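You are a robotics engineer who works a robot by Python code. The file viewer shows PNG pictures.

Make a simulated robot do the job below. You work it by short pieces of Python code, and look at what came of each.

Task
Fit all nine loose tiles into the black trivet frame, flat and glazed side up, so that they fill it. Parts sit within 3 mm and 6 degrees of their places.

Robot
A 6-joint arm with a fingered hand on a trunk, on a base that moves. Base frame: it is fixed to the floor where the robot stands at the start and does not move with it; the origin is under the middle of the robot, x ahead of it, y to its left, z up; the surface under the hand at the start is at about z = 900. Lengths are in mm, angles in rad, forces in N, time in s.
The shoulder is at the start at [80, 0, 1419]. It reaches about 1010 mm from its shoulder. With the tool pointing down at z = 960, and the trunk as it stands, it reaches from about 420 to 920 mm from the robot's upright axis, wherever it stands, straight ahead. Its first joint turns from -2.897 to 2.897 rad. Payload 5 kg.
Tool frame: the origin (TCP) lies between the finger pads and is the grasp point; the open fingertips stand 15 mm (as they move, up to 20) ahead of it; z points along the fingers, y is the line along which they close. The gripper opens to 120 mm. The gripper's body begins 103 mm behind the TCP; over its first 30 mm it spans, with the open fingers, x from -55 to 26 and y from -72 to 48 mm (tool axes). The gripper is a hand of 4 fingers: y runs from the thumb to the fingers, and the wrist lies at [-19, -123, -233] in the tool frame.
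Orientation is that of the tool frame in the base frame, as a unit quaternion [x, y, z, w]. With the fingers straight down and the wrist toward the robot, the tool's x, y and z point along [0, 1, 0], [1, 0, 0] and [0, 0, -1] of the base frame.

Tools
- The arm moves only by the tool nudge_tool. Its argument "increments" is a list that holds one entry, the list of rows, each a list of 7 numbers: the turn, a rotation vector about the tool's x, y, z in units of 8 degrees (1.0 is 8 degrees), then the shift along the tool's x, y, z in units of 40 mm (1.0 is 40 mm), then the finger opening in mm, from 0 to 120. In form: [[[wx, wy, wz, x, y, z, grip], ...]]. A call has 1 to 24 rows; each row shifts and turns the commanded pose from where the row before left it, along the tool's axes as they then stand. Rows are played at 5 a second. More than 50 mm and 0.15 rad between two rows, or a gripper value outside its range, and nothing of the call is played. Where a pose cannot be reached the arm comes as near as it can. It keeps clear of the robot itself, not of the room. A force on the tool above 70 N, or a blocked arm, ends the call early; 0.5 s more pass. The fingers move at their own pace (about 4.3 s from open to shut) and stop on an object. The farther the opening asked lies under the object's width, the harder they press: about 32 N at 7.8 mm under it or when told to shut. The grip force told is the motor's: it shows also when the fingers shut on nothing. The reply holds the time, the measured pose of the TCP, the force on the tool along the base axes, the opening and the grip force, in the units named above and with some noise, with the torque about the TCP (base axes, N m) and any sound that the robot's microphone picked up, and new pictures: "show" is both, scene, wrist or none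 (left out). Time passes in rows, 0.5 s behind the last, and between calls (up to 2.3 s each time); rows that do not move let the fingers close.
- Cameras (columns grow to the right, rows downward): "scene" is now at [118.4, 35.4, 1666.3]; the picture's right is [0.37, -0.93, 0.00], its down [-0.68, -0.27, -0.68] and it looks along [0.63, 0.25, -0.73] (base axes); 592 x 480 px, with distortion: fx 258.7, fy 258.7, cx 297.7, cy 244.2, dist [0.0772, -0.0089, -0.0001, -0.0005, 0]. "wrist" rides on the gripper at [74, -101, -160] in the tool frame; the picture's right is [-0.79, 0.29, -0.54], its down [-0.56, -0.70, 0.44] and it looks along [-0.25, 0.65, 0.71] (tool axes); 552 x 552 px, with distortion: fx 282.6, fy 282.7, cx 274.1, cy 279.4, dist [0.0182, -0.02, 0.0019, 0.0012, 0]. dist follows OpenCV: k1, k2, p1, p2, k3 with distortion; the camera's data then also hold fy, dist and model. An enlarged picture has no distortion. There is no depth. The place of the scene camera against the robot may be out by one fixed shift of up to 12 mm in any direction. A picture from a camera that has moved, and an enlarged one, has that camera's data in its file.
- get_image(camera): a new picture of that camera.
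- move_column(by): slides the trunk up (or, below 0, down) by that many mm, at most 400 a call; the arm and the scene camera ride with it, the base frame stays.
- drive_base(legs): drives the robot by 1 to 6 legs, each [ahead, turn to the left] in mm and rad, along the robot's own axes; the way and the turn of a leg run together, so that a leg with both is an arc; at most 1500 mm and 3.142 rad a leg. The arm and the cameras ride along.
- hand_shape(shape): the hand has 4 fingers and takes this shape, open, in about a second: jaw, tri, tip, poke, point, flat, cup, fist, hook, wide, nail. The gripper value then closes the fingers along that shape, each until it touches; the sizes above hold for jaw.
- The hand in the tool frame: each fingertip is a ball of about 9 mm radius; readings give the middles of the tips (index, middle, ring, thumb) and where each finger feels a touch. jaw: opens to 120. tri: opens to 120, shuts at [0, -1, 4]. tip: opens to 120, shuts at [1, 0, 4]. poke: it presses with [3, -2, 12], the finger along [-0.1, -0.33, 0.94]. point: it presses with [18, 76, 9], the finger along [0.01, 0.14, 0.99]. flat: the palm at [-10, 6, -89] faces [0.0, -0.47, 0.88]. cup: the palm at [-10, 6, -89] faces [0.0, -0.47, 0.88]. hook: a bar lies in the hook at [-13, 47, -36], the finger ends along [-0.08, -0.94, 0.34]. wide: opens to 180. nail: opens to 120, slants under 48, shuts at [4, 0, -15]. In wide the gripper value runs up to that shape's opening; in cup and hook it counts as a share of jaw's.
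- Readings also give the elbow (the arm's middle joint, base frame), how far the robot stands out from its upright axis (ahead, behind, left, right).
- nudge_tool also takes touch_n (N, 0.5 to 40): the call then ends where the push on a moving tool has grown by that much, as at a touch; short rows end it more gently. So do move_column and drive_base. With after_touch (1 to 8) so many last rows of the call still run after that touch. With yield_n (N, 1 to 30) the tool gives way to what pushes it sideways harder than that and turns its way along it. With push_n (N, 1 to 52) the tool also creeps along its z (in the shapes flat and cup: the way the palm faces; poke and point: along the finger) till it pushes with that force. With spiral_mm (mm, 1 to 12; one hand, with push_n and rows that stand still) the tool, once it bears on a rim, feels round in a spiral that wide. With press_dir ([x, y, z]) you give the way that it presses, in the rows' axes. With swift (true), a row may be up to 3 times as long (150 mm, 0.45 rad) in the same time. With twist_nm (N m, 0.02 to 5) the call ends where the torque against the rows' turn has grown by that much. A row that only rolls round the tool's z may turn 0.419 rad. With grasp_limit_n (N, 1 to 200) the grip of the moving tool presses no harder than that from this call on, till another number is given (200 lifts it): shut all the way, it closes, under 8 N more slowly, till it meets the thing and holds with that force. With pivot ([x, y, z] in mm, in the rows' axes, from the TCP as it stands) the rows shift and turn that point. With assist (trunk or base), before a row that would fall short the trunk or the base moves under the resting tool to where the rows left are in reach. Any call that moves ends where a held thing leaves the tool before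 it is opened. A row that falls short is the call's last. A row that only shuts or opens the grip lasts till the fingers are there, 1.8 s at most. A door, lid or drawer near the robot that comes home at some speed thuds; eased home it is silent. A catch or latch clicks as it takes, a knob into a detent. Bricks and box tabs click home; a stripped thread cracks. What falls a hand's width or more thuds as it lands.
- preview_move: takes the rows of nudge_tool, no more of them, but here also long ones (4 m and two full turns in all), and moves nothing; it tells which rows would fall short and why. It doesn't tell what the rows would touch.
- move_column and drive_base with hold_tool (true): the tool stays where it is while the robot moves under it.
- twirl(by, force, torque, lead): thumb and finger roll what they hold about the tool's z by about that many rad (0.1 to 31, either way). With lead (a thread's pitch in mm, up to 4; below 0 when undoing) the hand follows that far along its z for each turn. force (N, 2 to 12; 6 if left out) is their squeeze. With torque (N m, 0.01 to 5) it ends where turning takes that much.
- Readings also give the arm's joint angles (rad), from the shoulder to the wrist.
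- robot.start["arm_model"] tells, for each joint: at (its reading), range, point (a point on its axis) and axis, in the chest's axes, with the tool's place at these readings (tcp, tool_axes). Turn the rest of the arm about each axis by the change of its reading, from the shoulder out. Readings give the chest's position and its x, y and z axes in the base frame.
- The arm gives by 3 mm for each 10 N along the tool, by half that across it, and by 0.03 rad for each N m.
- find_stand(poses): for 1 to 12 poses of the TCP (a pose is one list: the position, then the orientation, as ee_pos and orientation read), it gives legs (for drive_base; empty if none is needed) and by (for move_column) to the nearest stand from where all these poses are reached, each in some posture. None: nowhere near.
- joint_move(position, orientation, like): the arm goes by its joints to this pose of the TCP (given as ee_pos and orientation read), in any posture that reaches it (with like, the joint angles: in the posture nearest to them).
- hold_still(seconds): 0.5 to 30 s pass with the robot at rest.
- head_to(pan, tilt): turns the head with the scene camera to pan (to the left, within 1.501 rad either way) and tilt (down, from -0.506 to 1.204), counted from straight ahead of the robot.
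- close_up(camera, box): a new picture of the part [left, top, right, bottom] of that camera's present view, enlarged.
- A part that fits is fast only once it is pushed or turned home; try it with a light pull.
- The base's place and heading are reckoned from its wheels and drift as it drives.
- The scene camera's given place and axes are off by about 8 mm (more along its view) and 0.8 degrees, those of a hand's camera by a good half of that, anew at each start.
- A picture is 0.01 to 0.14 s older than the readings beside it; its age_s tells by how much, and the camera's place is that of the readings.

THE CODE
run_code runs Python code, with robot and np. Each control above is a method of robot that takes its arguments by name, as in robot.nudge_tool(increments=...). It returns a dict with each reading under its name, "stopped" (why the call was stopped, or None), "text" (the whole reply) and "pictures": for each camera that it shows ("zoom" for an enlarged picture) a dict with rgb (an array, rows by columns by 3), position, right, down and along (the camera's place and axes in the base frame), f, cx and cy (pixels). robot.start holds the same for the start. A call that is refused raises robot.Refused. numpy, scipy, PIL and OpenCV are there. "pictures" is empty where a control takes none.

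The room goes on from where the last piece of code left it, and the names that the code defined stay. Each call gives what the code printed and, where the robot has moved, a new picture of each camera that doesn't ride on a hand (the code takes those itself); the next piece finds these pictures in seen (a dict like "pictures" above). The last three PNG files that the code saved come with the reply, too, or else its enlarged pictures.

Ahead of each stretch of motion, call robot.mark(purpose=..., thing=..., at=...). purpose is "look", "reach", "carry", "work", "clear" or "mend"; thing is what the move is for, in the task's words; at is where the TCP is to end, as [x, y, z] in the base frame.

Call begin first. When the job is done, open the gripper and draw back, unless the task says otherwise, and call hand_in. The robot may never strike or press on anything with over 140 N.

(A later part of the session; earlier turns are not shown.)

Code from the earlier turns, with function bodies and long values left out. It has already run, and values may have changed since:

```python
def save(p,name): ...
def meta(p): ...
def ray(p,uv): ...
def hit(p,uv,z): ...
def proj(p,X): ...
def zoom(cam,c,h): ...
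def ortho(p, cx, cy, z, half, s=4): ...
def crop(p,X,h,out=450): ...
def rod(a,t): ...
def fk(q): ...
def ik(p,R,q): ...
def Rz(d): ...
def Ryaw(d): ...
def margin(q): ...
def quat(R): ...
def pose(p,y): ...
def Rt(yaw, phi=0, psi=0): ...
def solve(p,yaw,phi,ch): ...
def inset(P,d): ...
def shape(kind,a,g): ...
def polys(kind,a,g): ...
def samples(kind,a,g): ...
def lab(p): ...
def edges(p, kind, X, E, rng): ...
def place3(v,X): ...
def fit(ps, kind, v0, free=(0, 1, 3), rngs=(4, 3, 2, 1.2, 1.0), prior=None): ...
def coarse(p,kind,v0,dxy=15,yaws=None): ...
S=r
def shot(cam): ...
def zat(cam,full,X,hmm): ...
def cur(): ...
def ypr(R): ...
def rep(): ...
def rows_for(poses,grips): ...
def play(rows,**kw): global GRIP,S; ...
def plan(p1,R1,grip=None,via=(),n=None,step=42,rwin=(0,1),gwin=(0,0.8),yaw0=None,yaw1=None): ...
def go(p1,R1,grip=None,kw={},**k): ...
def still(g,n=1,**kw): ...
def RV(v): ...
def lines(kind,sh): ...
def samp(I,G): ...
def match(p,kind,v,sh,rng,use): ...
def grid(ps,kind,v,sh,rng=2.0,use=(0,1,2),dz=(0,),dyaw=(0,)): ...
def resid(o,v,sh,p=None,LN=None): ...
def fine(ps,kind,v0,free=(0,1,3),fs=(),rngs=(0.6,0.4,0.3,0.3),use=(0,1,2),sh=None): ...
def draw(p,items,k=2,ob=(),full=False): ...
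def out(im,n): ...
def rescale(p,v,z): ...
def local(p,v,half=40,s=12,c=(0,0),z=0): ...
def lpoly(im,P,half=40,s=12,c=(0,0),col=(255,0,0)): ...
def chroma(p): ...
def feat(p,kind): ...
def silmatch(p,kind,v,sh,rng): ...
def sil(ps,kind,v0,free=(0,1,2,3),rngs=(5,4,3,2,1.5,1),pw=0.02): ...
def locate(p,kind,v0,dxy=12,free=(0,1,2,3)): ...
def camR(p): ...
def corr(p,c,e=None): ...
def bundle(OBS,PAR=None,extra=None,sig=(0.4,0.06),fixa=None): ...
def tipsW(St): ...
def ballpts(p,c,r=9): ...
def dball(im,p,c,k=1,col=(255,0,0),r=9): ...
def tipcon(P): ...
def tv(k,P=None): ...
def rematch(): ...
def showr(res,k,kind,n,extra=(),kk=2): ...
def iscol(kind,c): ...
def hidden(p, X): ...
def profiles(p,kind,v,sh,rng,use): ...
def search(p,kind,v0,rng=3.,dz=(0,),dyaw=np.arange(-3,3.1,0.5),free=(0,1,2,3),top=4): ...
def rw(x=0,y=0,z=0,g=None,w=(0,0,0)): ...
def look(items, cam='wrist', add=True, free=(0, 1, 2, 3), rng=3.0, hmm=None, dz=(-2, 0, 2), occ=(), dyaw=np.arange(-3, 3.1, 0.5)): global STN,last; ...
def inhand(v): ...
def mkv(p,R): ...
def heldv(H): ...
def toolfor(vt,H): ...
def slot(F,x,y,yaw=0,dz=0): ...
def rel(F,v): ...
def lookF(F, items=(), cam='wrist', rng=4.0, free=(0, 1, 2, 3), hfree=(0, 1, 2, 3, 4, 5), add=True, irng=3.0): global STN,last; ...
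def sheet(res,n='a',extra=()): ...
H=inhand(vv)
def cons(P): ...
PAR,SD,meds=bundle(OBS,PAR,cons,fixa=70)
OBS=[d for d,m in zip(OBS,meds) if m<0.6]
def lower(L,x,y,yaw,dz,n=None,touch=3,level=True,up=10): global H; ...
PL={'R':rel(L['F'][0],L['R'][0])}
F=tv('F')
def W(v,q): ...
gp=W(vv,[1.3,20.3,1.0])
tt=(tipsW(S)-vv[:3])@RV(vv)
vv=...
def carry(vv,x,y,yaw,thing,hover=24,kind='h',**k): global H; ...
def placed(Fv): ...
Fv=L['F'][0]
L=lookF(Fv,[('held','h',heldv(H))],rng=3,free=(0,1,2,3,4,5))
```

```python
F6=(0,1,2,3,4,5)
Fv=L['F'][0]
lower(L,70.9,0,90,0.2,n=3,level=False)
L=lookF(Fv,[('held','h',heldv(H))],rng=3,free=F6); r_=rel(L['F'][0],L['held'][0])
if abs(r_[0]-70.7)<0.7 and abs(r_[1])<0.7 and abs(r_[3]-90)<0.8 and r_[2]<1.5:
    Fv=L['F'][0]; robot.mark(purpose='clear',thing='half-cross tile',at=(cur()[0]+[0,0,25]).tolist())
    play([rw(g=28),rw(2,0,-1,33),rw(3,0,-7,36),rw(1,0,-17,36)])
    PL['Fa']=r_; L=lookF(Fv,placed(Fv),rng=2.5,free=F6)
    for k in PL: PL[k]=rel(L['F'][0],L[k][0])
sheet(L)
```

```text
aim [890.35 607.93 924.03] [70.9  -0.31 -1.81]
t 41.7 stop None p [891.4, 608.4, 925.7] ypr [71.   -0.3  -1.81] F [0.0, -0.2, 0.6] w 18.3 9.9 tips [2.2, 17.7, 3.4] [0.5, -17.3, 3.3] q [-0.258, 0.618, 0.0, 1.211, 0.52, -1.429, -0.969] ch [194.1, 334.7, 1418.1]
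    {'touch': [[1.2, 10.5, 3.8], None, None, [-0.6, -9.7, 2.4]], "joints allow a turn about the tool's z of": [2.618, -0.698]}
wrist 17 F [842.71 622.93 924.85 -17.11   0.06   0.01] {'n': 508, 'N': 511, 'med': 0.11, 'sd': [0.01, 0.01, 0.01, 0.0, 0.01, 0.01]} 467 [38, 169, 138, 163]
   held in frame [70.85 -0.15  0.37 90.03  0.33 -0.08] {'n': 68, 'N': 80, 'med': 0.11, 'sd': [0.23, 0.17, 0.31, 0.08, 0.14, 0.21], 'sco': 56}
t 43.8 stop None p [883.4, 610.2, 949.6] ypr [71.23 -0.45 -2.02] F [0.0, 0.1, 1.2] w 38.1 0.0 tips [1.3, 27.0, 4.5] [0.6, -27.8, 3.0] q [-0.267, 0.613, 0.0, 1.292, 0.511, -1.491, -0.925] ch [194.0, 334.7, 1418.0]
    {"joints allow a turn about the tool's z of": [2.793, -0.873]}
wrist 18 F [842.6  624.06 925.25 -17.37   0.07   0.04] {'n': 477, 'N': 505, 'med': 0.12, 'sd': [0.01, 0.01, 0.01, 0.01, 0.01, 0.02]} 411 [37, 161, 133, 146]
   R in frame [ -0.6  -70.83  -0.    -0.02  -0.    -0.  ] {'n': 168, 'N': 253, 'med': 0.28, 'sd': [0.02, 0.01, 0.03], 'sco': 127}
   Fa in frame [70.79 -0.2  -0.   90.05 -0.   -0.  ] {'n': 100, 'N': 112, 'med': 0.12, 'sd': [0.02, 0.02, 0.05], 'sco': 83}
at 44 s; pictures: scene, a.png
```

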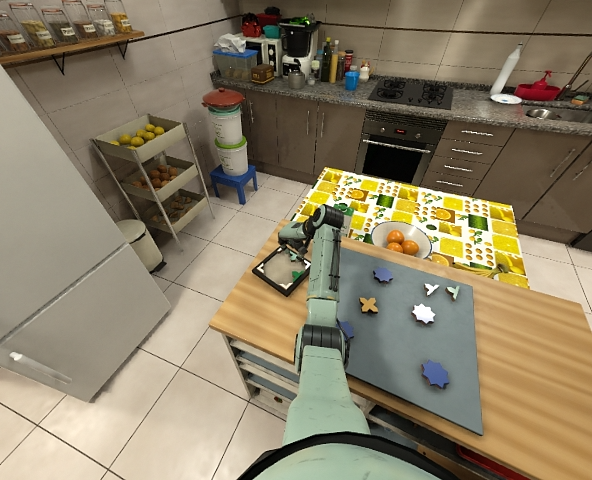

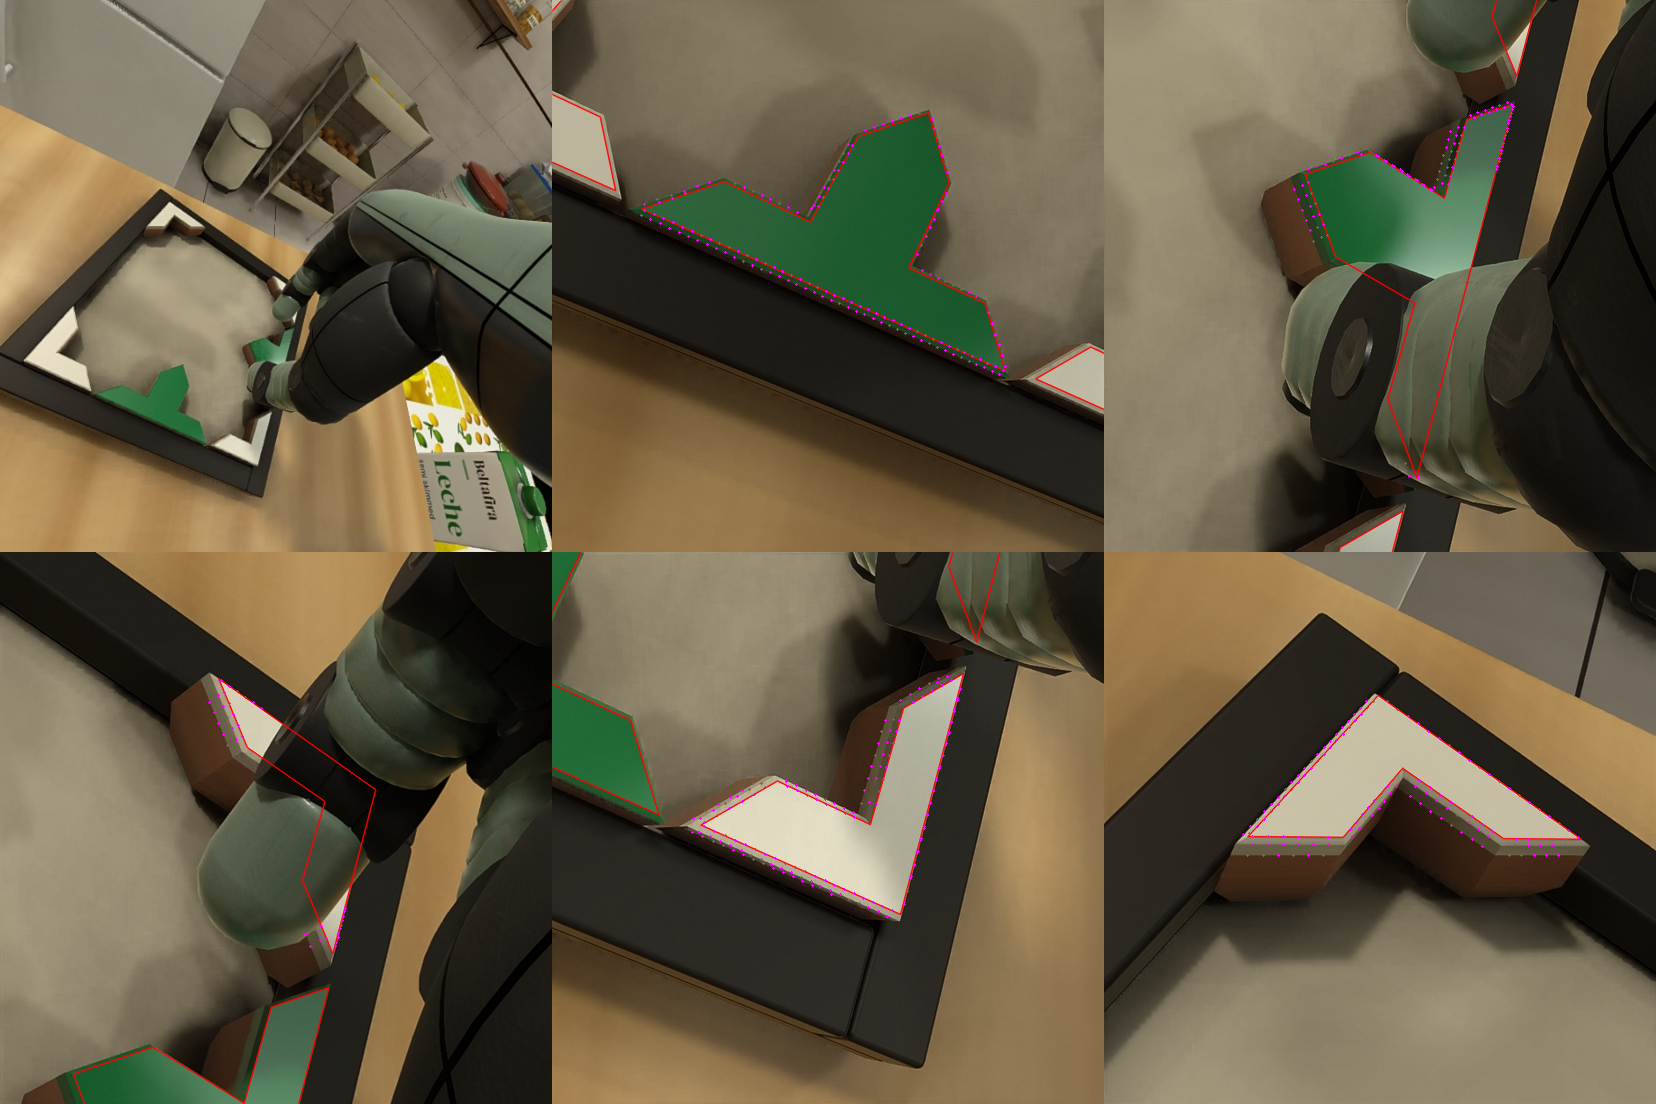

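```python
def cons(P): return [t*0.5 for t in tipcon(P)]+[(P['z'][0]-928.0)/0.6]
PAR,SD,meds=bundle(OBS,PAR,cons,fixa=70,sig=(0.7,0.1))
for k in PAR:
    if isinstance(k,str): print(k,PAR[k],SD[k])
print(meds.max(),np.array(tipcon(PAR))*0.8)
F=tv('F'); ch=np.array(S['chest position'])
for a in (0,8,15):
    v=tv('h2'); v3=tv('h3')
    print(a,'h2',solve(W(v,[19,5,1]),v[3]+90-a,0,ch),solve(W(v,[19,5,60]),v[3]+90-a,0,ch)[1],solve(slot(F,-65,-19,0,5)[:3],F[3]-a,0,ch)[1])
    print(a,'h3',solve(W(v3,[-19,5,1]),v3[3]-90+a,0,ch),solve(W(v3,[-19,5,60]),v3[3]-90+a,0,ch)[1],solve(slot(F,19,65,0,5)[:3],F[3]+90+a,0,ch))
```

```text
wrist [-0.75  0.68  4.55 -0.06 -0.13  0.37] [0.42 0.4  0.51 0.06 0.05 0.07]
scene [-1.89  1.41  9.18  0.11  0.54 -0.41] [1.11 0.94 0.73 0.07 0.09 0.09]
sh [70.    0.46  0.61  0.76  3.04] [0.   0.   0.   0.01 0.01]
z [928.15] [0.58]
zF [925.1] [0.65]
drift [-12.27  -3.2   -0.46] [0.96 0.83 0.08]
h1 [942.68 391.31 -14.1 ] [0.43 0.42 0.1 ]
s1 [937.1  287.96  -6.5 ] [0.54 0.41 0.1 ]
h2 [932.52 125.54 -31.26] [0.75 0.42 0.11]
h3 [952.46  55.63 -13.43] [0.85 0.44 0.11]
s2 [832.78 152.23  14.99] [0.71 0.37 0.1 ]
s4 [665.85 117.3  -17.39] [0.76 0.42 0.1 ]
c [798.52 312.27 -24.06] [0.5  0.35 0.1 ]
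s3 [684.82 366.1   -7.41] [0.49 0.44 0.41]
h4 [658.51 224.73 -23.25] [0.61 0.41 0.14]
F [841.5  623.17 -17.11] [0.32 0.32 0.1 ]
h1b [963.76 325.8  -12.91] [0.86 0.82 0.18]
0.5602963639415788 [0.53 0.39]
0 h2 (array([ 0.48,  1.12,  0.  ,  0.24,  0.66, -1.36, -1.65]), -1) 0.16430922226951128 0.3733956094642721
0 h3 (array([ 0.21,  0.92,  0.  ,  0.65, -0.65, -1.58,  1.59]), np.float64(0.2006053462115963)) 0.2820718626333254 (array([-0.36,  0.69,  0.  ,  1.1 ,  0.51, -1.38, -0.9 ]), np.float64(0.4266196072596812))
8 h2 (array([ 0.48,  0.96,  0.  ,  0.55,  0.64, -1.41, -1.44]), np.float64(0.15248615347408745)) 0.26129450877963456 0.31139203786017555
8 h3 (array([ 0.22,  0.83,  0.  ,  0.82, -0.64, -1.56,  1.42]), np.float64(0.28283893106051394)) 0.31687866766935135 (array([-0.35,  0.74,  0.  ,  1.01,  0.56, -1.42, -1.06]), np.float64(0.3786361974279948))
15 h2 (array([ 0.48,  0.88,  0.  ,  0.73,  0.62, -1.41, -1.28]), np.float64(0.24074553965878287)) 0.3245206500084948 0.25522377917191696
15 h3 (array([ 0.23,  0.78,  0.  ,  0.93, -0.62, -1.53,  1.29]), np.float64(0.33795183596489753)) 0.3543555633712139 (array([-0.34,  0.79,  0.  ,  0.91,  0.6 , -1.45, -1.19]), np.float64(0.328821674387929))
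at 44 s; pictures: none, as the robot has not moved
```

```python
v=tv('h2'); gp=W(v,[14.5,5.5,1.3])
robot.mark(purpose='reach',thing='half-cross tile',at=gp.tolist())
hp=W(v,[22,5.5,28]); p0=cur()[0]
go(hp,Ryaw(v[3]+75),26,via=[(p0+hp)/2+[0,0,45]])
L=look([('h2','h',v)],rng=6,dz=(-3,-1.5,0,1.5,3)); showr(L,'h2','h','a',kk=1)
vv=L['h2'][0]; print('tips in tile frame',(tipsW(S)-vv[:3])@RV(vv))
```

```text
t 47.2 stop None p [953.6, 117.9, 958.6] ypr [43.84  0.15  0.06] F [-0.9, 0.3, 0.7] w 25.2 0.0 tips [0.8, 22.3, 5.0] [0.5, -23.6, 3.7] q [0.475, 0.878, 0.0, 0.815, 0.606, -1.478, -1.234] ch [194.1, 334.6, 1418.1]
    {"joints allow a turn about the tool's z of": [2.618, -0.175]}
wrist 19 h2 [933.18 125.52 928.67 -31.23   0.     0.  ] {'n': 214, 'N': 214, 'med': 0.11, 'sd': [0.07, 0.03, 0.14, 0.02], 'sco': 177}
tips in tile frame [[ 26.37  25.81  24.87]
 [ 14.84 -18.61  26.29]]
at 47 s; pictures: scene, a.png
```

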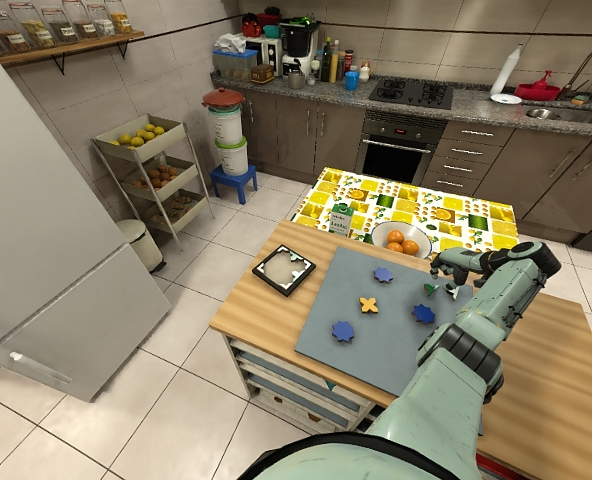

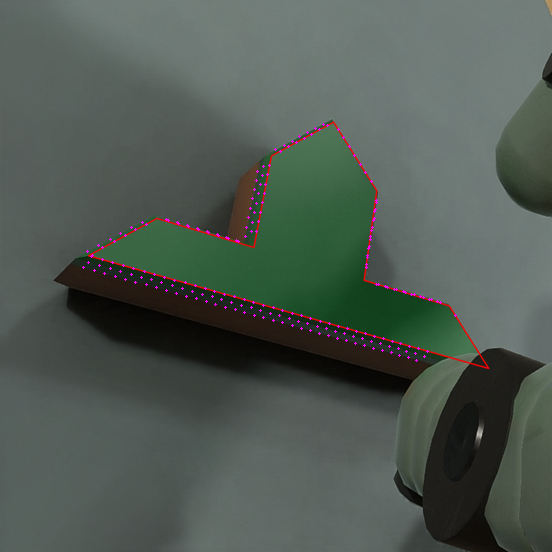

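```python
gp=W(vv,[15.0,6.0,1.5])
go(gp,Ryaw(vv[3]+75),23,via=[W(vv,[21,6,2.5])],n=5,kw=dict(touch_n=3))
L=look([('h2','h',vv)],rng=3,add=False); vv=L['h2'][0]; tt=(tipsW(S)-vv[:3])@RV(vv); print('tips in tile frame',tt)
v_,p,ob=L['h2']; im=draw(p,[('h',v_)],2)
for c in tipsW(S): dball(im,p,c,2)
out(im,'a')
sc_=corr(shot('scene'),PAR['scene']); p=corr(zat('scene',sc_,cur()[0],50),PAR['scene']); out(draw(p,[],2),'b')
```

```text
t 49.1 stop None p [947.2, 123.7, 930.0] ypr [43.59  0.32 -0.14] F [-0.6, -0.7, -0.2] w 22.5 0.0 tips [1.3, 20.4, 4.9] [-0.2, -22.2, 4.3] q [0.471, 0.852, 0.0, 0.784, 0.607, -1.426, -1.265] ch [194.1, 334.5, 1418.1]
    {"joints allow a turn about the tool's z of": [2.618, -0.175]}
wrist 20 h2 [932.83 124.96 927.26 -31.27   0.     0.  ] {'n': 178, 'N': 178, 'med': 0.09, 'sd': [0.08, 0.02, 0.13, 0.03], 'sco': 150}
tips in tile frame [[ 17.01  26.39  -2.28]
 [  7.33 -15.12  -1.44]]
at 49 s; pictures: scene, a.png, b.png
```

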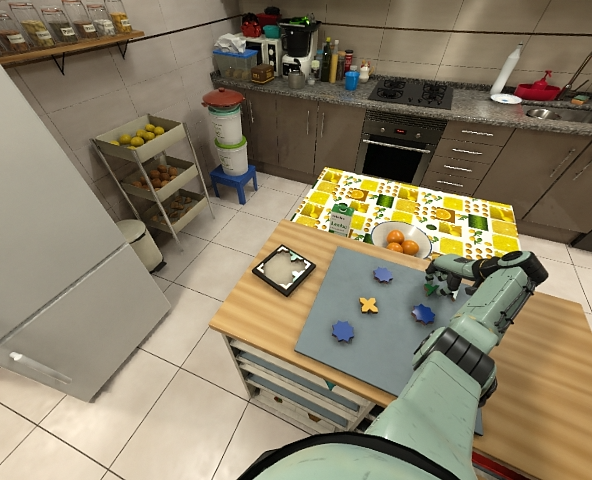

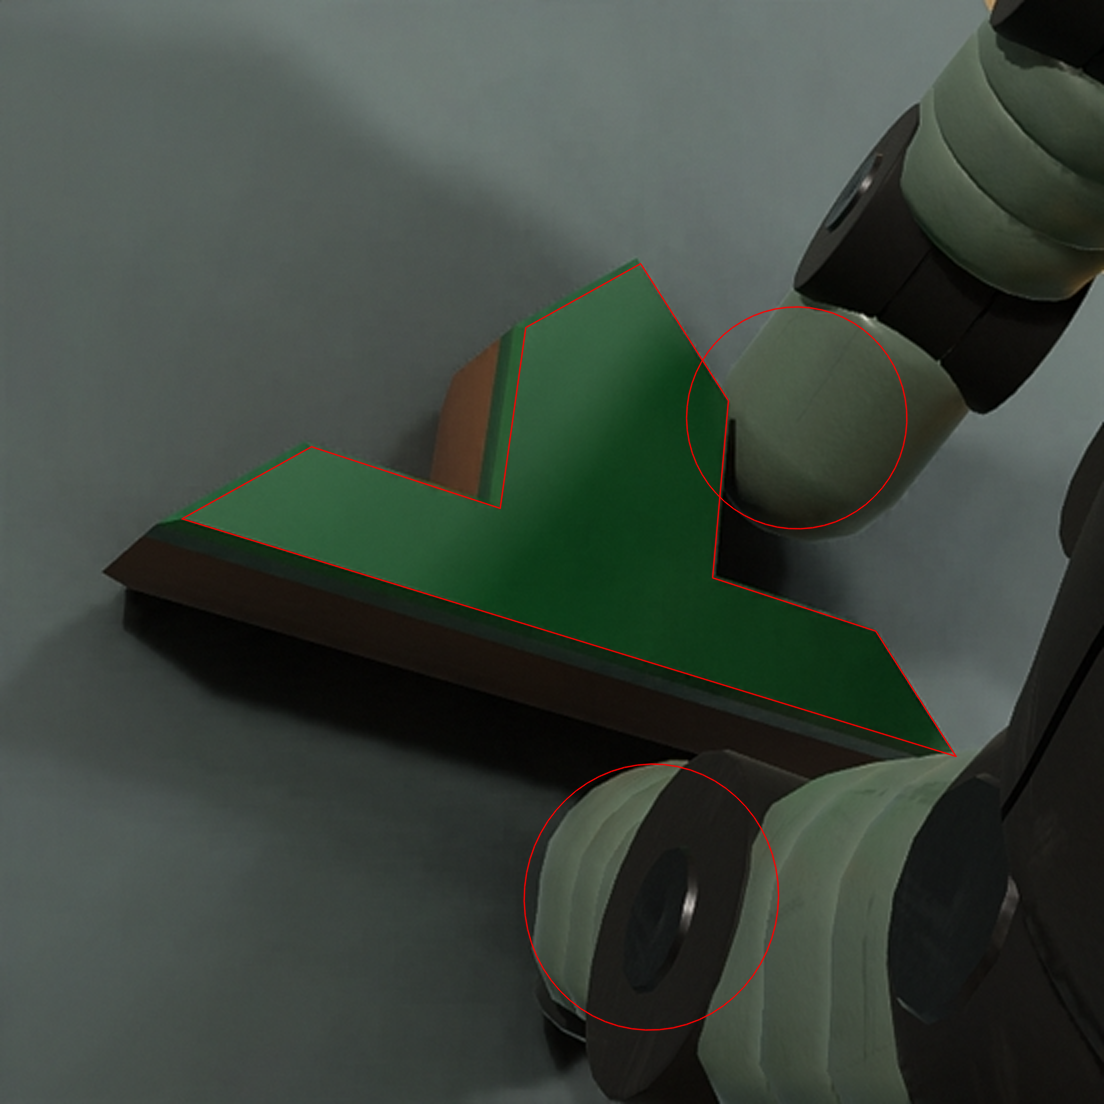

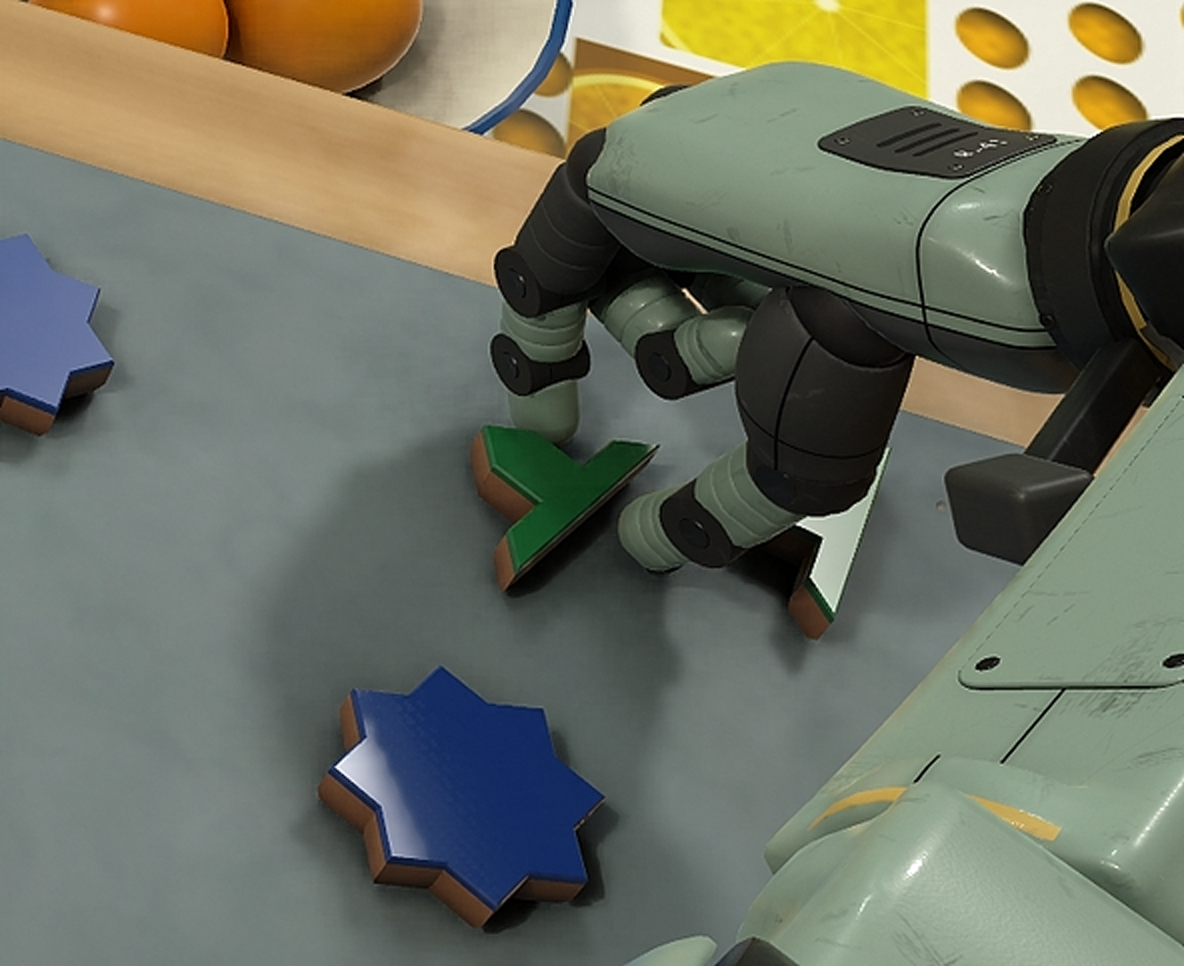

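```python
play([rw(-1.6,0.2,0.7,17),rw(g=0),rw(g=0)],grasp_limit_n=10)
L=look([('held','h',vv)],free=F6,dyaw=np.arange(-18,6.1,.5),rng=5); showr(L,'held','h','a',kk=2)
vv=L['held'][0]; print('tips in tile frame',(tipsW(S)-vv[:3])@RV(vv))
```

```text
t 51.2 stop None p [949.4, 121.0, 928.7] ypr [43.59  0.32 -0.14] F [1.0, 0.8, 0.0] w 5.8 10.3 tips [2.1, 10.3, 4.5] [-0.7, -13.3, 3.0] q [0.473, 0.86, 0.0, 0.766, 0.609, -1.419, -1.271] ch [194.2, 334.5, 1418.1]
    {'mean force': [-0.09, -0.35, 0.04], 'touch': [[0.5, 4.4, 5.5], None, None, [2.3, -6.2, 3.3]], "joints allow a turn about the tool's z of": [2.618, -0.175]}
wrist 21 held [931.84 124.94 930.53 -31.43  -0.92   1.15] {'n': 154, 'N': 154, 'med': 0.07, 'sd': [0.15, 0.06, 0.3, 0.06, 0.19, 0.17], 'sco': 139}
tips in tile frame [[17.73 16.41 -5.84]
 [14.32 -7.14 -4.81]]
at 51 s; pictures: scene, a.png
```

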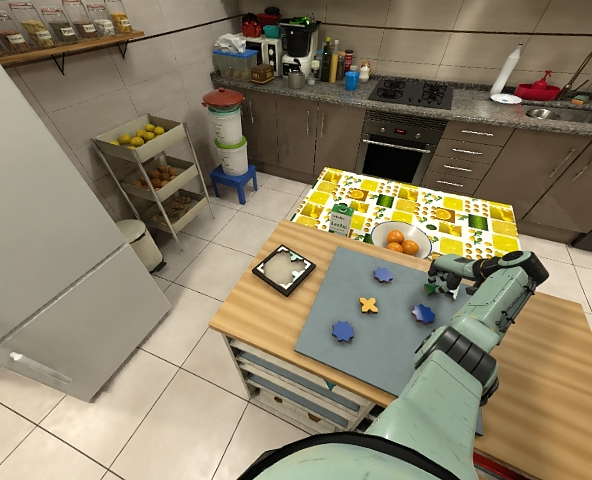

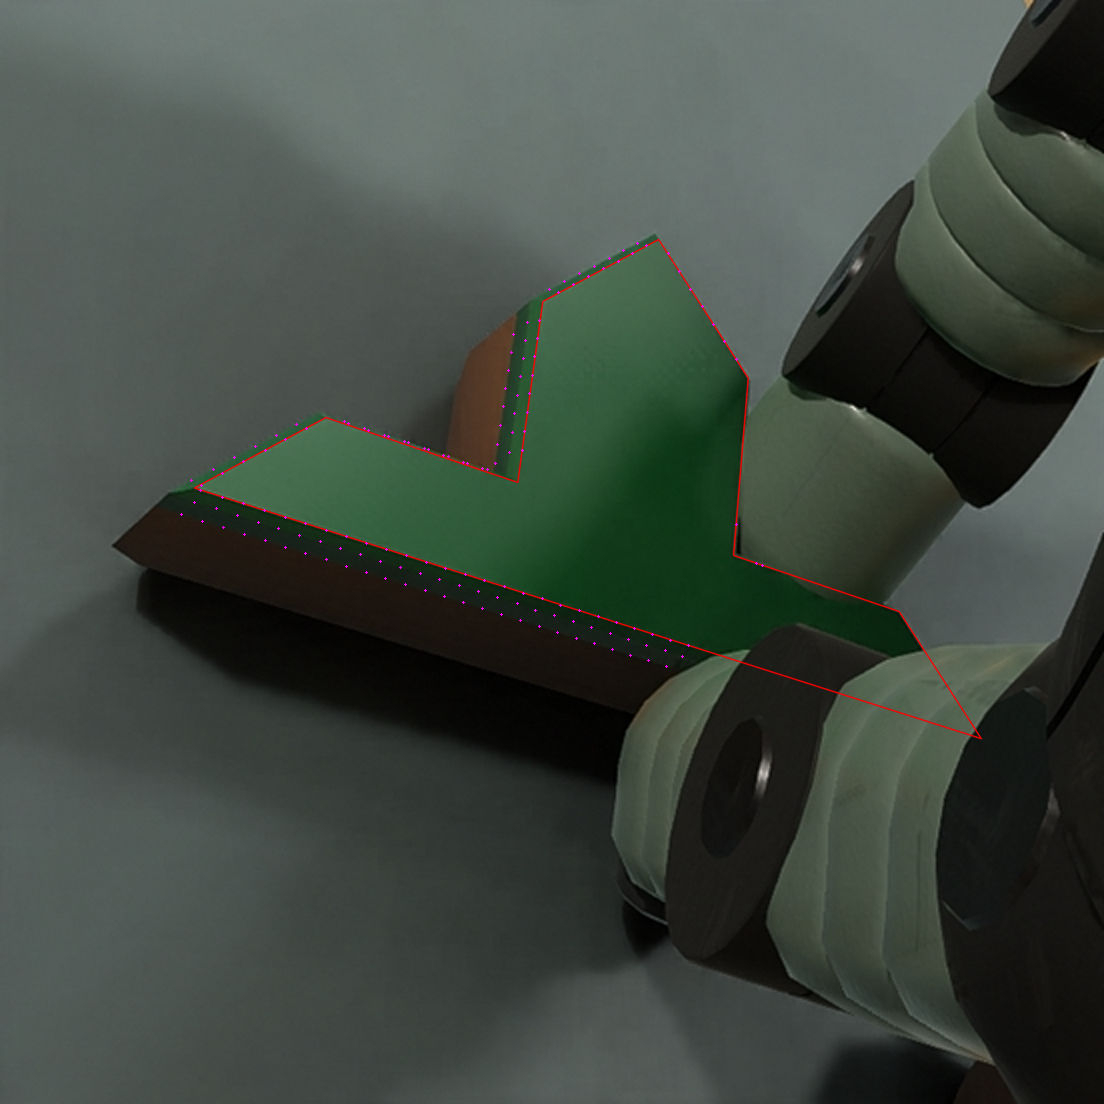

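```python
carry(vv,-69,0,-90,'half-cross tile',hover=26)
L=lookF(F,[('held','h',heldv(H))],rng=6,free=F6,irng=5); sheet(L); print(heldv(H),L['held'][0])
vv=L['held'][0]; print('tips in tile frame',(tipsW(S)-vv[:3])@RV(vv))
```

```text
[776.11 625.46 923.56] [-32.09  -1.15  -0.26]
t 55.3 stop None p [779.1, 626.5, 950.7] ypr [-32.26  -0.91  -0.24] F [-0.3, -0.6, 0.7] w 4.1 9.7 tips [1.8, 11.1, 4.6] [0.4, -12.9, 3.6] q [-0.733, 0.407, 0.0, 1.642, -0.649, -1.785, 1.058] ch [194.3, 334.8, 1418.1]
    {'touch': [[2.2, 5.4, 5.1], None, None, [2.3, -4.6, 4.5]], "joints allow a turn about the tool's z of": [0.524, -2.793]}
wrist 22 F [841.89 623.02 925.5  -17.13   0.12   0.02] {'n': 362, 'N': 363, 'med': 0.09, 'sd': [0.04, 0.02, 0.06, 0.01, 0.01, 0.03]} 328 [133, 77, 152]
   held in frame [-65.97   1.27  24.9  -91.64  -1.27   0.29] {'n': 147, 'N': 150, 'med': 0.07, 'sd': [0.11, 0.15, 0.32, 0.07, 0.18, 0.21], 'sco': 133}
[ 778.6   644.51  952.29 -107.28    0.14    0.19] [ 779.23  643.61  950.46 -108.77   -1.      0.67]
tips in tile frame [[17.03 16.69 -4.45]
 [12.8  -6.99 -3.87]]
at 55 s; pictures: scene, a.png
```

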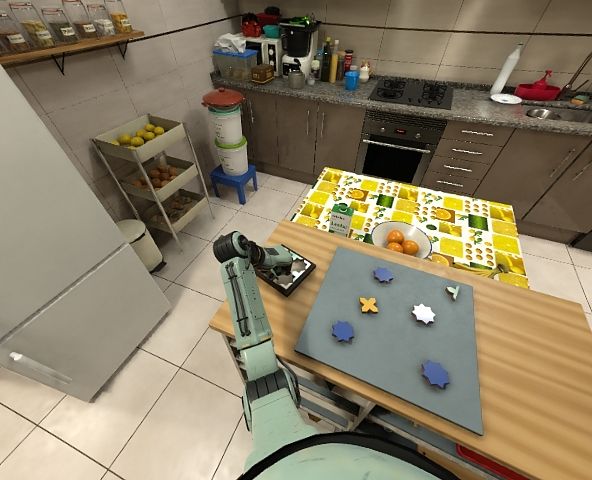

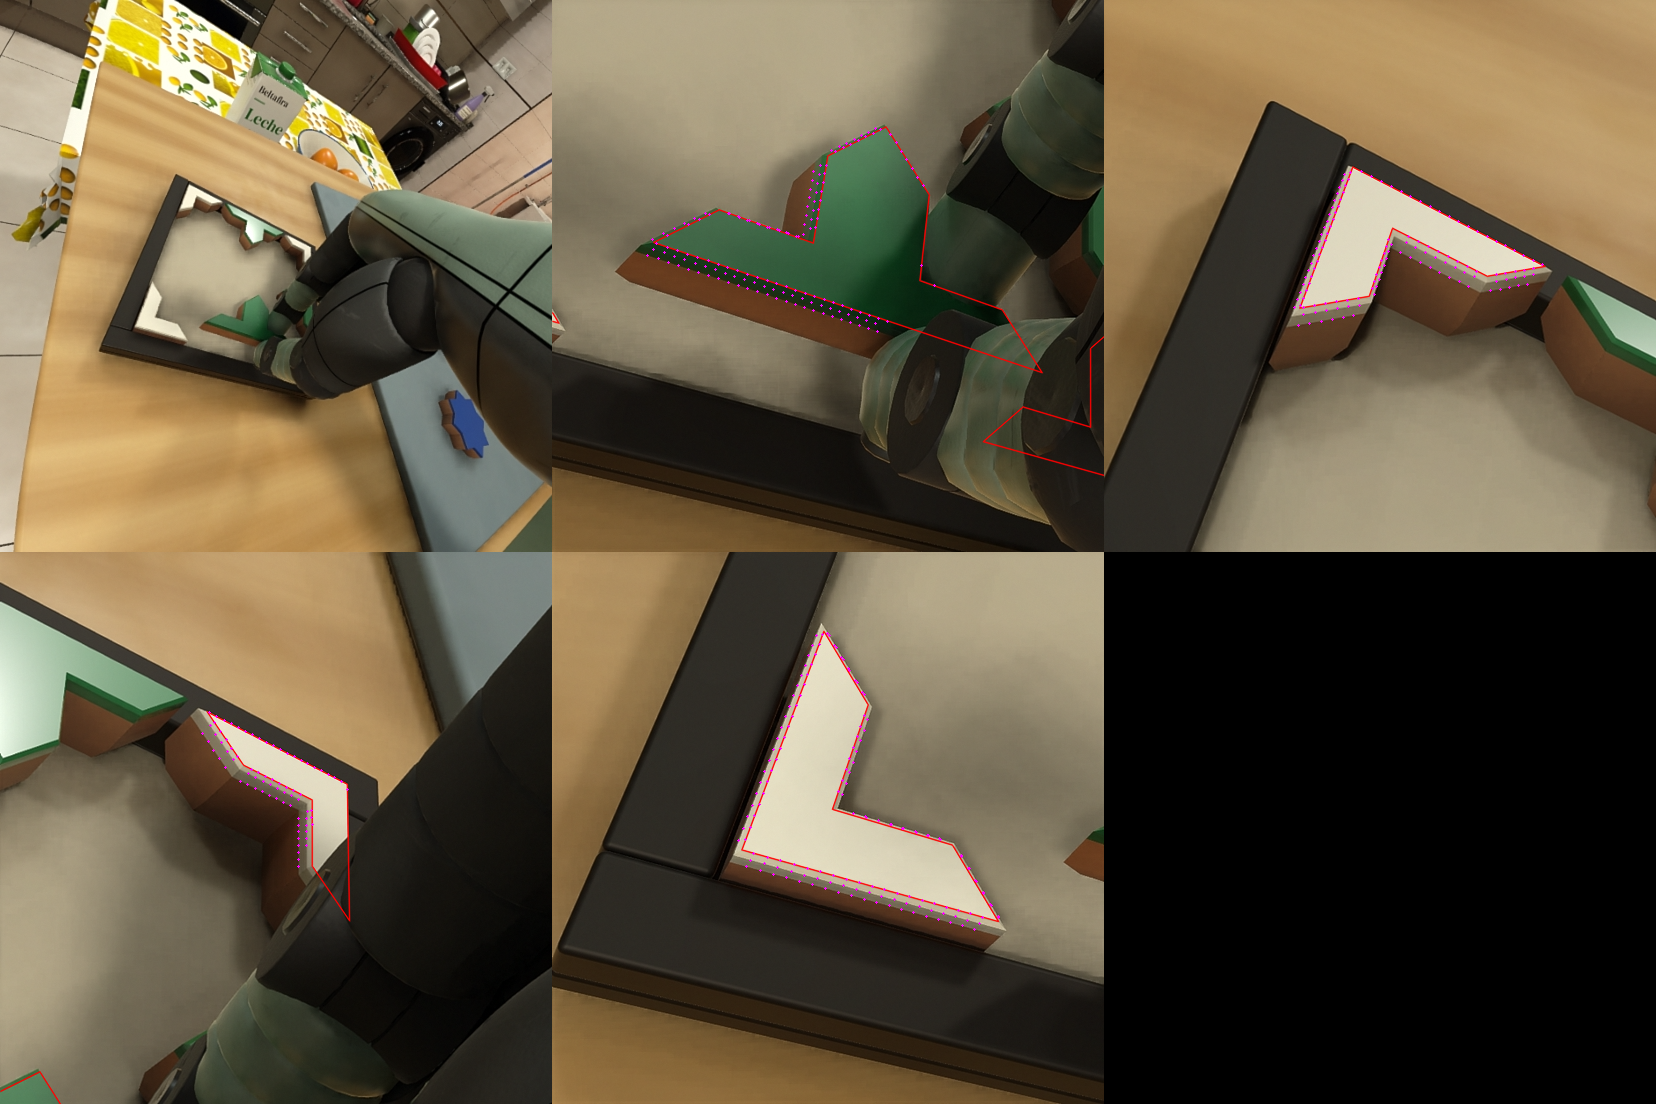

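```python
Fv=L['F'][0]
lower(L,-70.0,0,-90,9,n=5)
L=lookF(Fv,[('held','h',heldv(H))],rng=3,free=F6); sheet(L); print(heldv(H),L['held'][0])
```

```text
aim [775.35 626.51 934.47] [-30.63  -0.87   1.06]
t 56.8 stop None p [773.8, 627.1, 935.2] ypr [-30.77  -0.98   1.03] F [-0.6, 0.0, 0.0] w 4.1 9.7 tips [1.8, 11.1, 4.6] [0.4, -12.9, 3.6] q [-0.735, 0.372, 0.0, 1.646, -0.634, -1.735, 1.073] ch [194.1, 334.7, 1418.1]
    {'touch': [[1.8, 5.5, 4.6], None, None, [2.6, -4.8, 3.5]], "joints allow a turn about the tool's z of": [0.524, -2.967]}
wrist 23 F [842.52 623.27 925.76 -17.19   0.04   0.03] {'n': 342, 'N': 342, 'med': 0.1, 'sd': [0.06, 0.03, 0.09, 0.01, 0.02, 0.04]} 306 [133, 58, 151]
   held in frame [-70.25   0.37   8.43 -90.3   -0.29   0.08] {'n': 141, 'N': 154, 'med': 0.05, 'sd': [0.13, 0.16, 0.36, 0.08, 0.19, 0.24], 'sco': 127}
[ 773.48  644.21  935.27 -107.27    0.03   -0.06] [ 775.52  644.38  934.23 -107.49   -0.21    0.19]
at 57 s; pictures: scene, a.png
```

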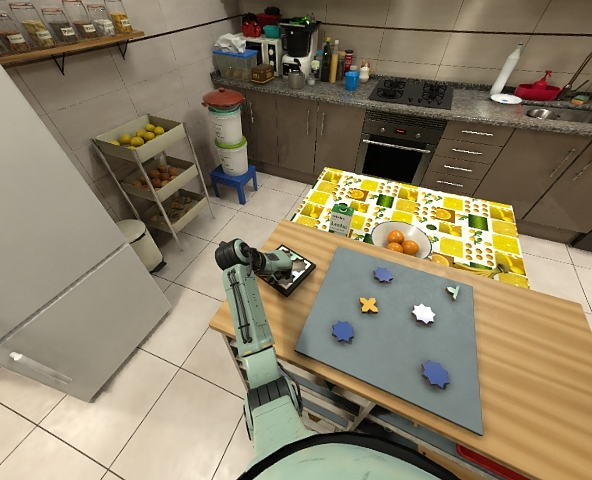

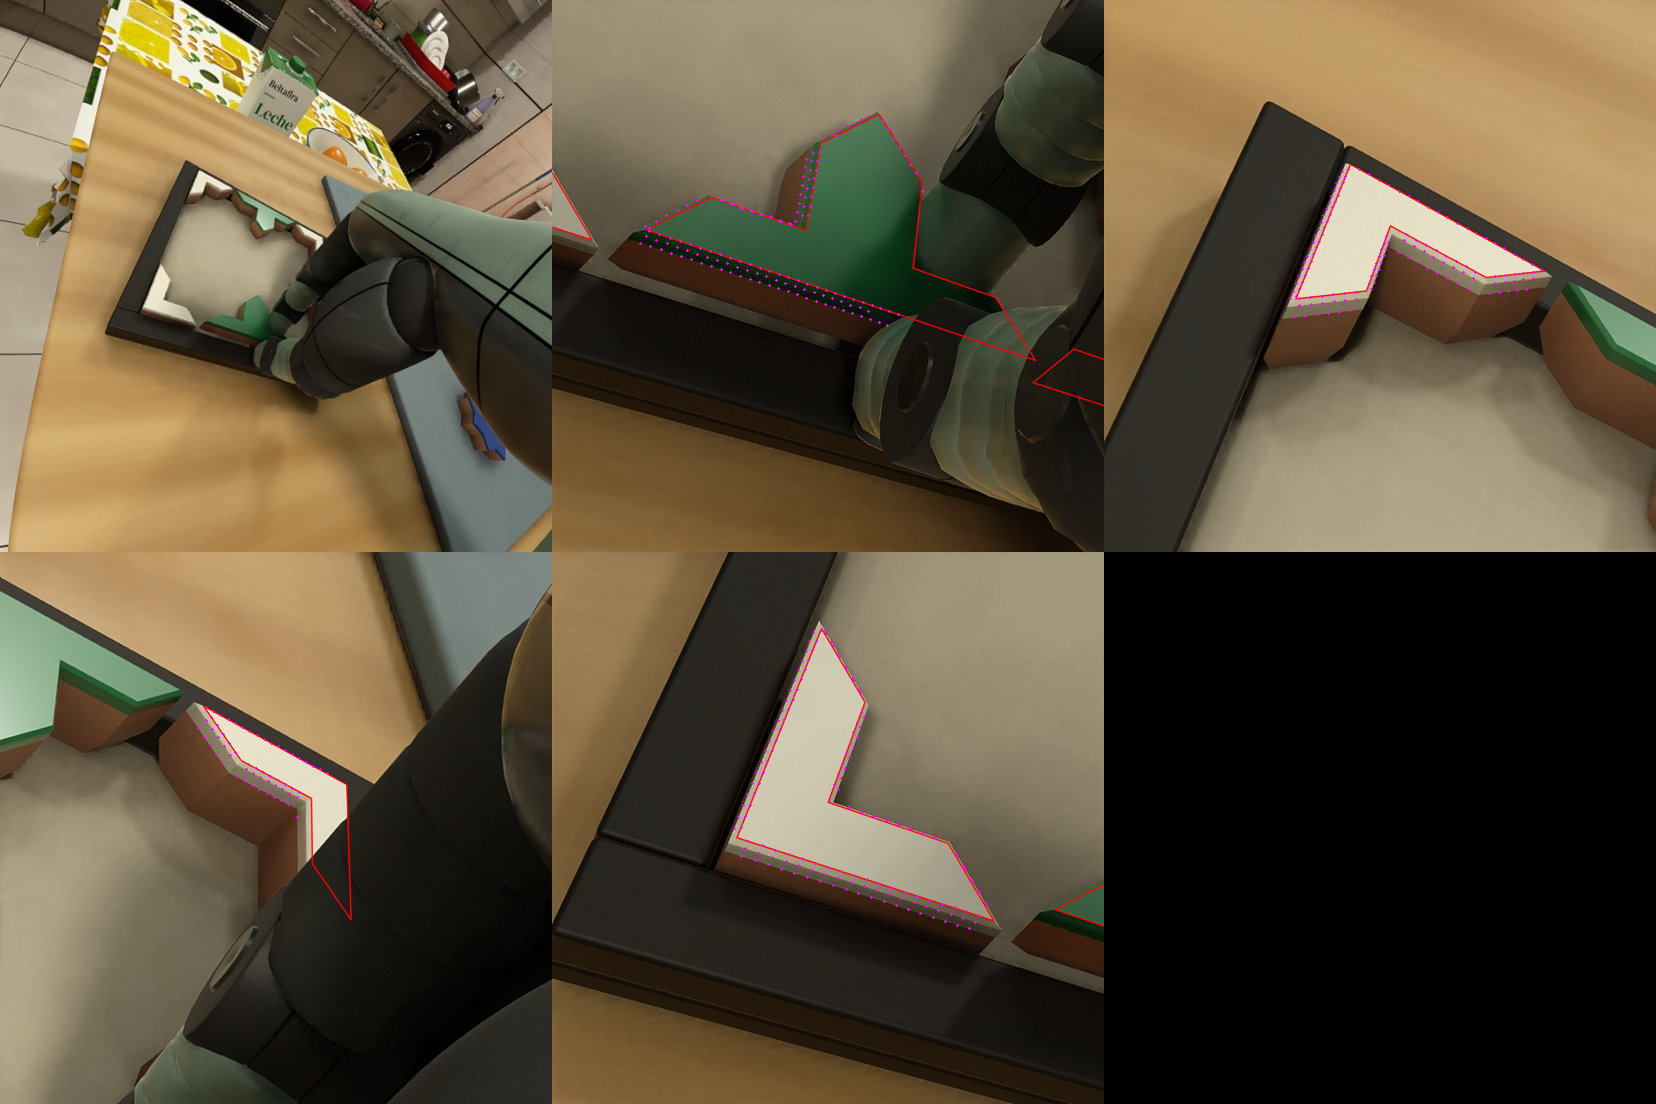

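```python
Fv=L['F'][0]; H=inhand(L['held'][0])
play([rw(z=0.7)]*8,touch_n=1.5)
L=lookF(Fv,[('held','h',heldv(H))],rng=3,free=F6); r_=rel(L['F'][0],L['held'][0])
if abs(r_[0]+70.2)<0.8 and abs(r_[1]-0.3)<0.8 and abs(r_[3]+90)<1.2:
    Fv=L['F'][0]; robot.mark(purpose='clear',thing='half-cross tile',at=(cur()[0]+[0,0,25]).tolist())
    play([rw(g=19)])
    L=lookF(Fv,[('N','h',slot(Fv,-70,0,-90))],rng=3,free=F6,irng=4)
sheet(L)
```

```text
t 57.9 stop stopped in row 3: the force on the tool changed by as much as was asked; the commanded pose now lies on the row's line, as far along as the tool got p [774.5, 626.2, 935.0] ypr [-30.77  -0.98   1.03] F [-0.3, 0.4, -0.6] w 4.1 9.8 tips [1.8, 11.1, 4.6] [0.4, -12.9, 3.6] q [-0.735, 0.37, 0.0, 1.644, -0.634, -1.733, 1.075] ch [194.1, 334.8, 1418.1]
    {'touch': [[1.7, 5.1, 5.1], None, None, [1.4, -6.0, 3.7]], "joints allow a turn about the tool's z of": [0.524, -2.967], 'stopped in row 3': "the force on the tool changed by as much as was asked; the commanded pose now lies on the row's line, as far along as the tool got"}
wrist 24 F [842.62 623.49 924.73 -17.2   -0.02  -0.02] {'n': 341, 'N': 341, 'med': 0.11, 'sd': [0.07, 0.03, 0.1, 0.01, 0.02, 0.04]} 305 [133, 57, 151]
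   held in frame [-70.27   0.46   7.44 -90.3   -0.32   0.11] {'n': 149, 'N': 162, 'med': 0.07, 'sd': [0.11, 0.13, 0.29, 0.08, 0.18, 0.19], 'sco': 131}
t 59.4 stop None p [774.5, 626.2, 934.9] ypr [-30.77  -0.98   1.03] F [-0.3, 0.1, 0.1] w 19.4 0.2 tips [2.4, 19.2, 5.5] [0.2, -19.9, 4.1] q [-0.735, 0.37, 0.0, 1.644, -0.634, -1.733, 1.075] ch [194.1, 334.8, 1418.1]
    {'mean force': [0.14, 0.1, 0.22], "joints allow a turn about the tool's z of": [0.524, -2.967]}
wrist 25 F [842.64 623.54 924.7  -17.2   -0.04  -0.02] {'n': 341, 'N': 341, 'med': 0.1, 'sd': [0.07, 0.03, 0.1, 0.01, 0.02, 0.04]} 305 [133, 57, 151]
   N in frame [-70.    -0.97  -0.   -88.83   0.     0.  ] {'n': 181, 'N': 193, 'med': 0.08, 'sd': [0.01, 0.02, 0.03], 'sco': 154}
at 59 s; pictures: scene, a.png
```

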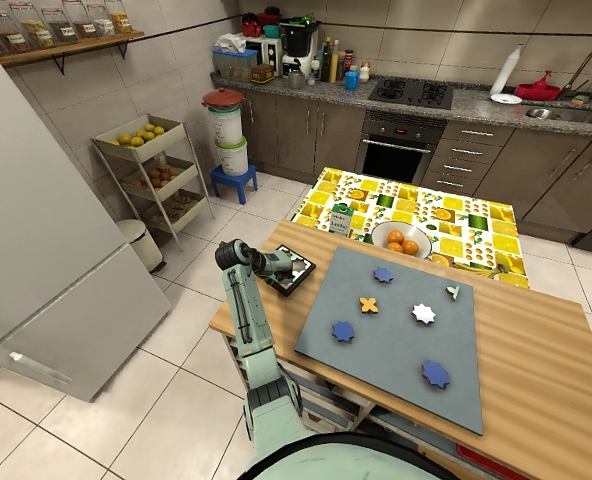

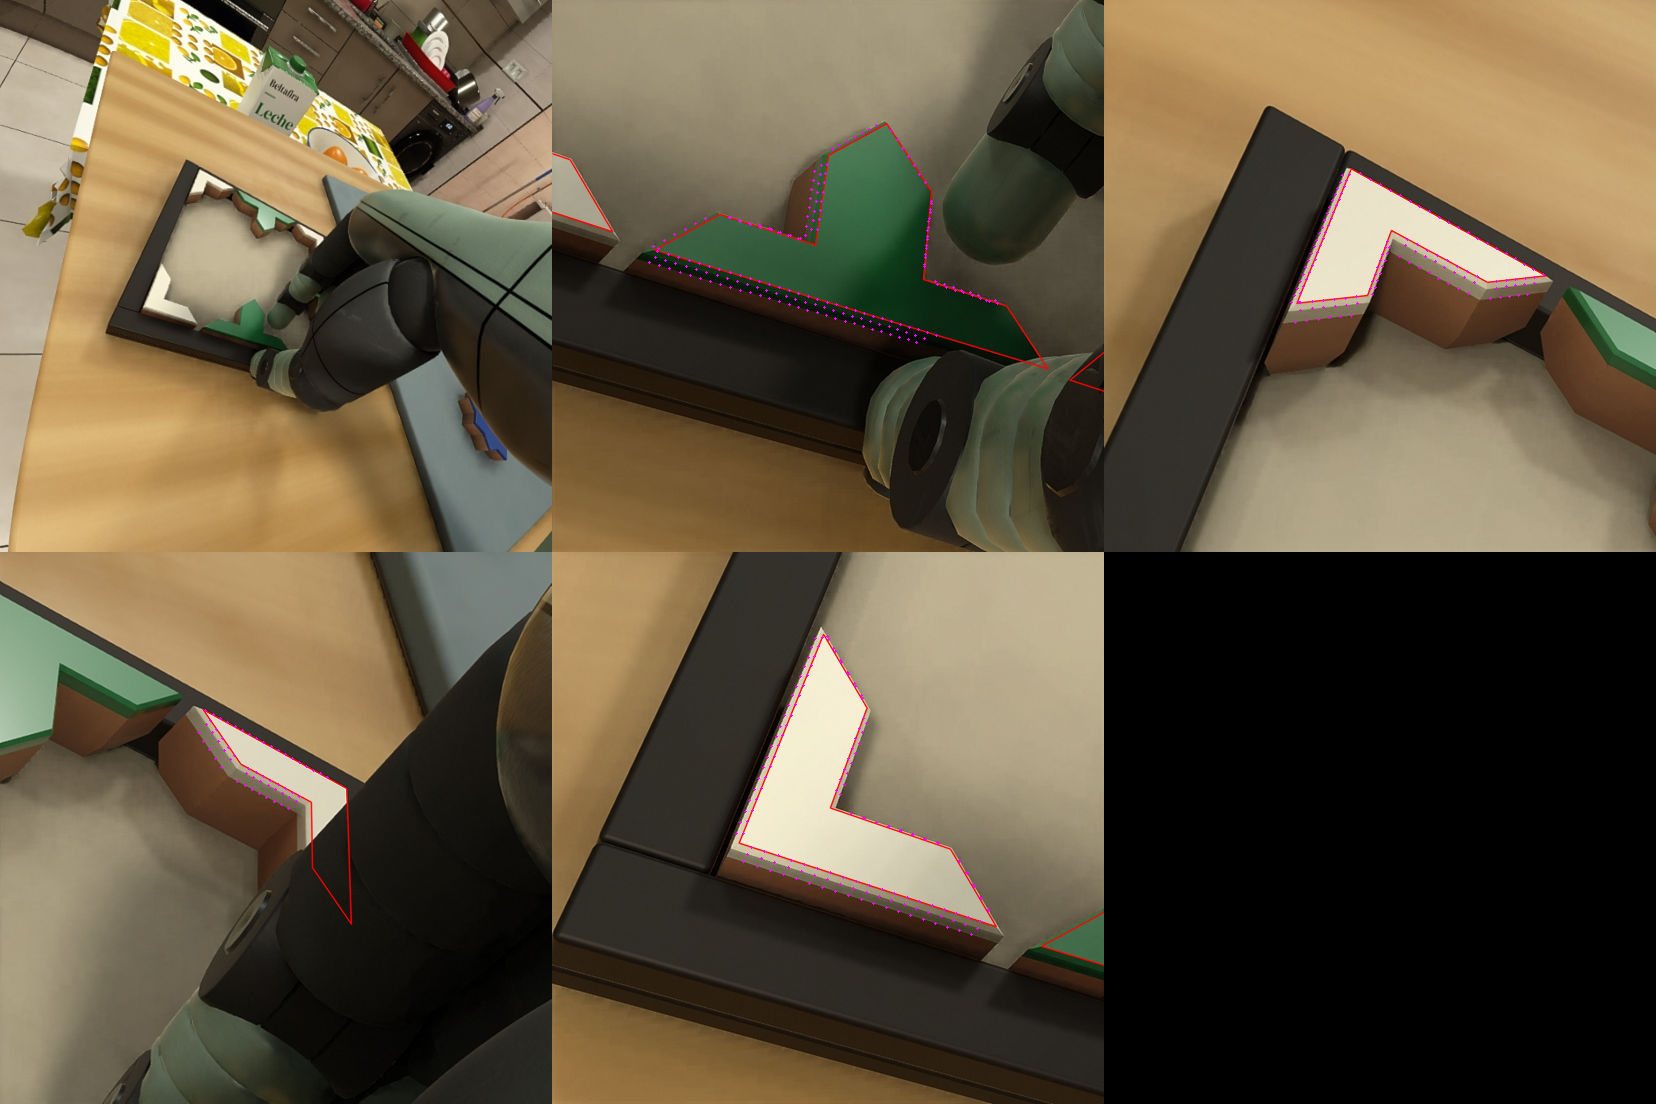

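```python
PL['N']=rel(L['F'][0],L['N'][0])
v=tv('h3'); gp=W(v,[-16.9,4.5,2])
play([rw(-1,0,-6,22),rw(-1,0,-14,25)])
robot.mark(purpose='reach',thing='half-cross tile',at=gp.tolist())
hp=W(v,[-24,4.5,28]); p0=cur()[0]
go(hp,Ryaw(v[3]-84),25,via=[(p0+hp)/2+[0,0,40]])
L=look([('h3','h',v)],rng=6,dz=(-3,-1.5,0,1.5,3)); showr(L,'h3','h','a',kk=1)
vv=L['h3'][0]; print('tips in tile frame',(tipsW(S)-vv[:3])@RV(vv))
```

```text
t 60.2 stop None p [773.8, 626.1, 952.7] ypr [-30.77  -1.08   0.97] F [-0.3, 0.3, 0.7] w 23.5 0.1 tips [1.2, 20.7, 4.7] [-0.2, -21.7, 3.4] q [-0.735, 0.382, 0.0, 1.689, -0.639, -1.777, 1.042] ch [194.0, 334.8, 1418.0]
    {"joints allow a turn about the tool's z of": [0.524, -2.793]}
t 64.0 stop None p [930.4, 64.3, 955.7] ypr [-97.22   0.1   -0.24] F [-0.3, -1.0, 0.1] w 23.5 0.0 tips [1.2, 20.7, 4.7] [-0.9, -22.9, 4.2] q [0.216, 0.829, 0.0, 0.906, -0.642, -1.646, 1.395] ch [194.2, 334.5, 1418.1]
    {"joints allow a turn about the tool's z of": [0.349, -2.618]}
wrist 26 h3 [953.14  54.69 927.85 -13.5    0.     0.  ] {'n': 205, 'N': 232, 'med': 0.17, 'sd': [0.04, 0.06, 0.14, 0.03], 'sco': 145}
tips in tile frame [[-20.92 -16.41  23.11]
 [-27.77  26.7   23.69]]
at 64 s; pictures: scene, a.png
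```

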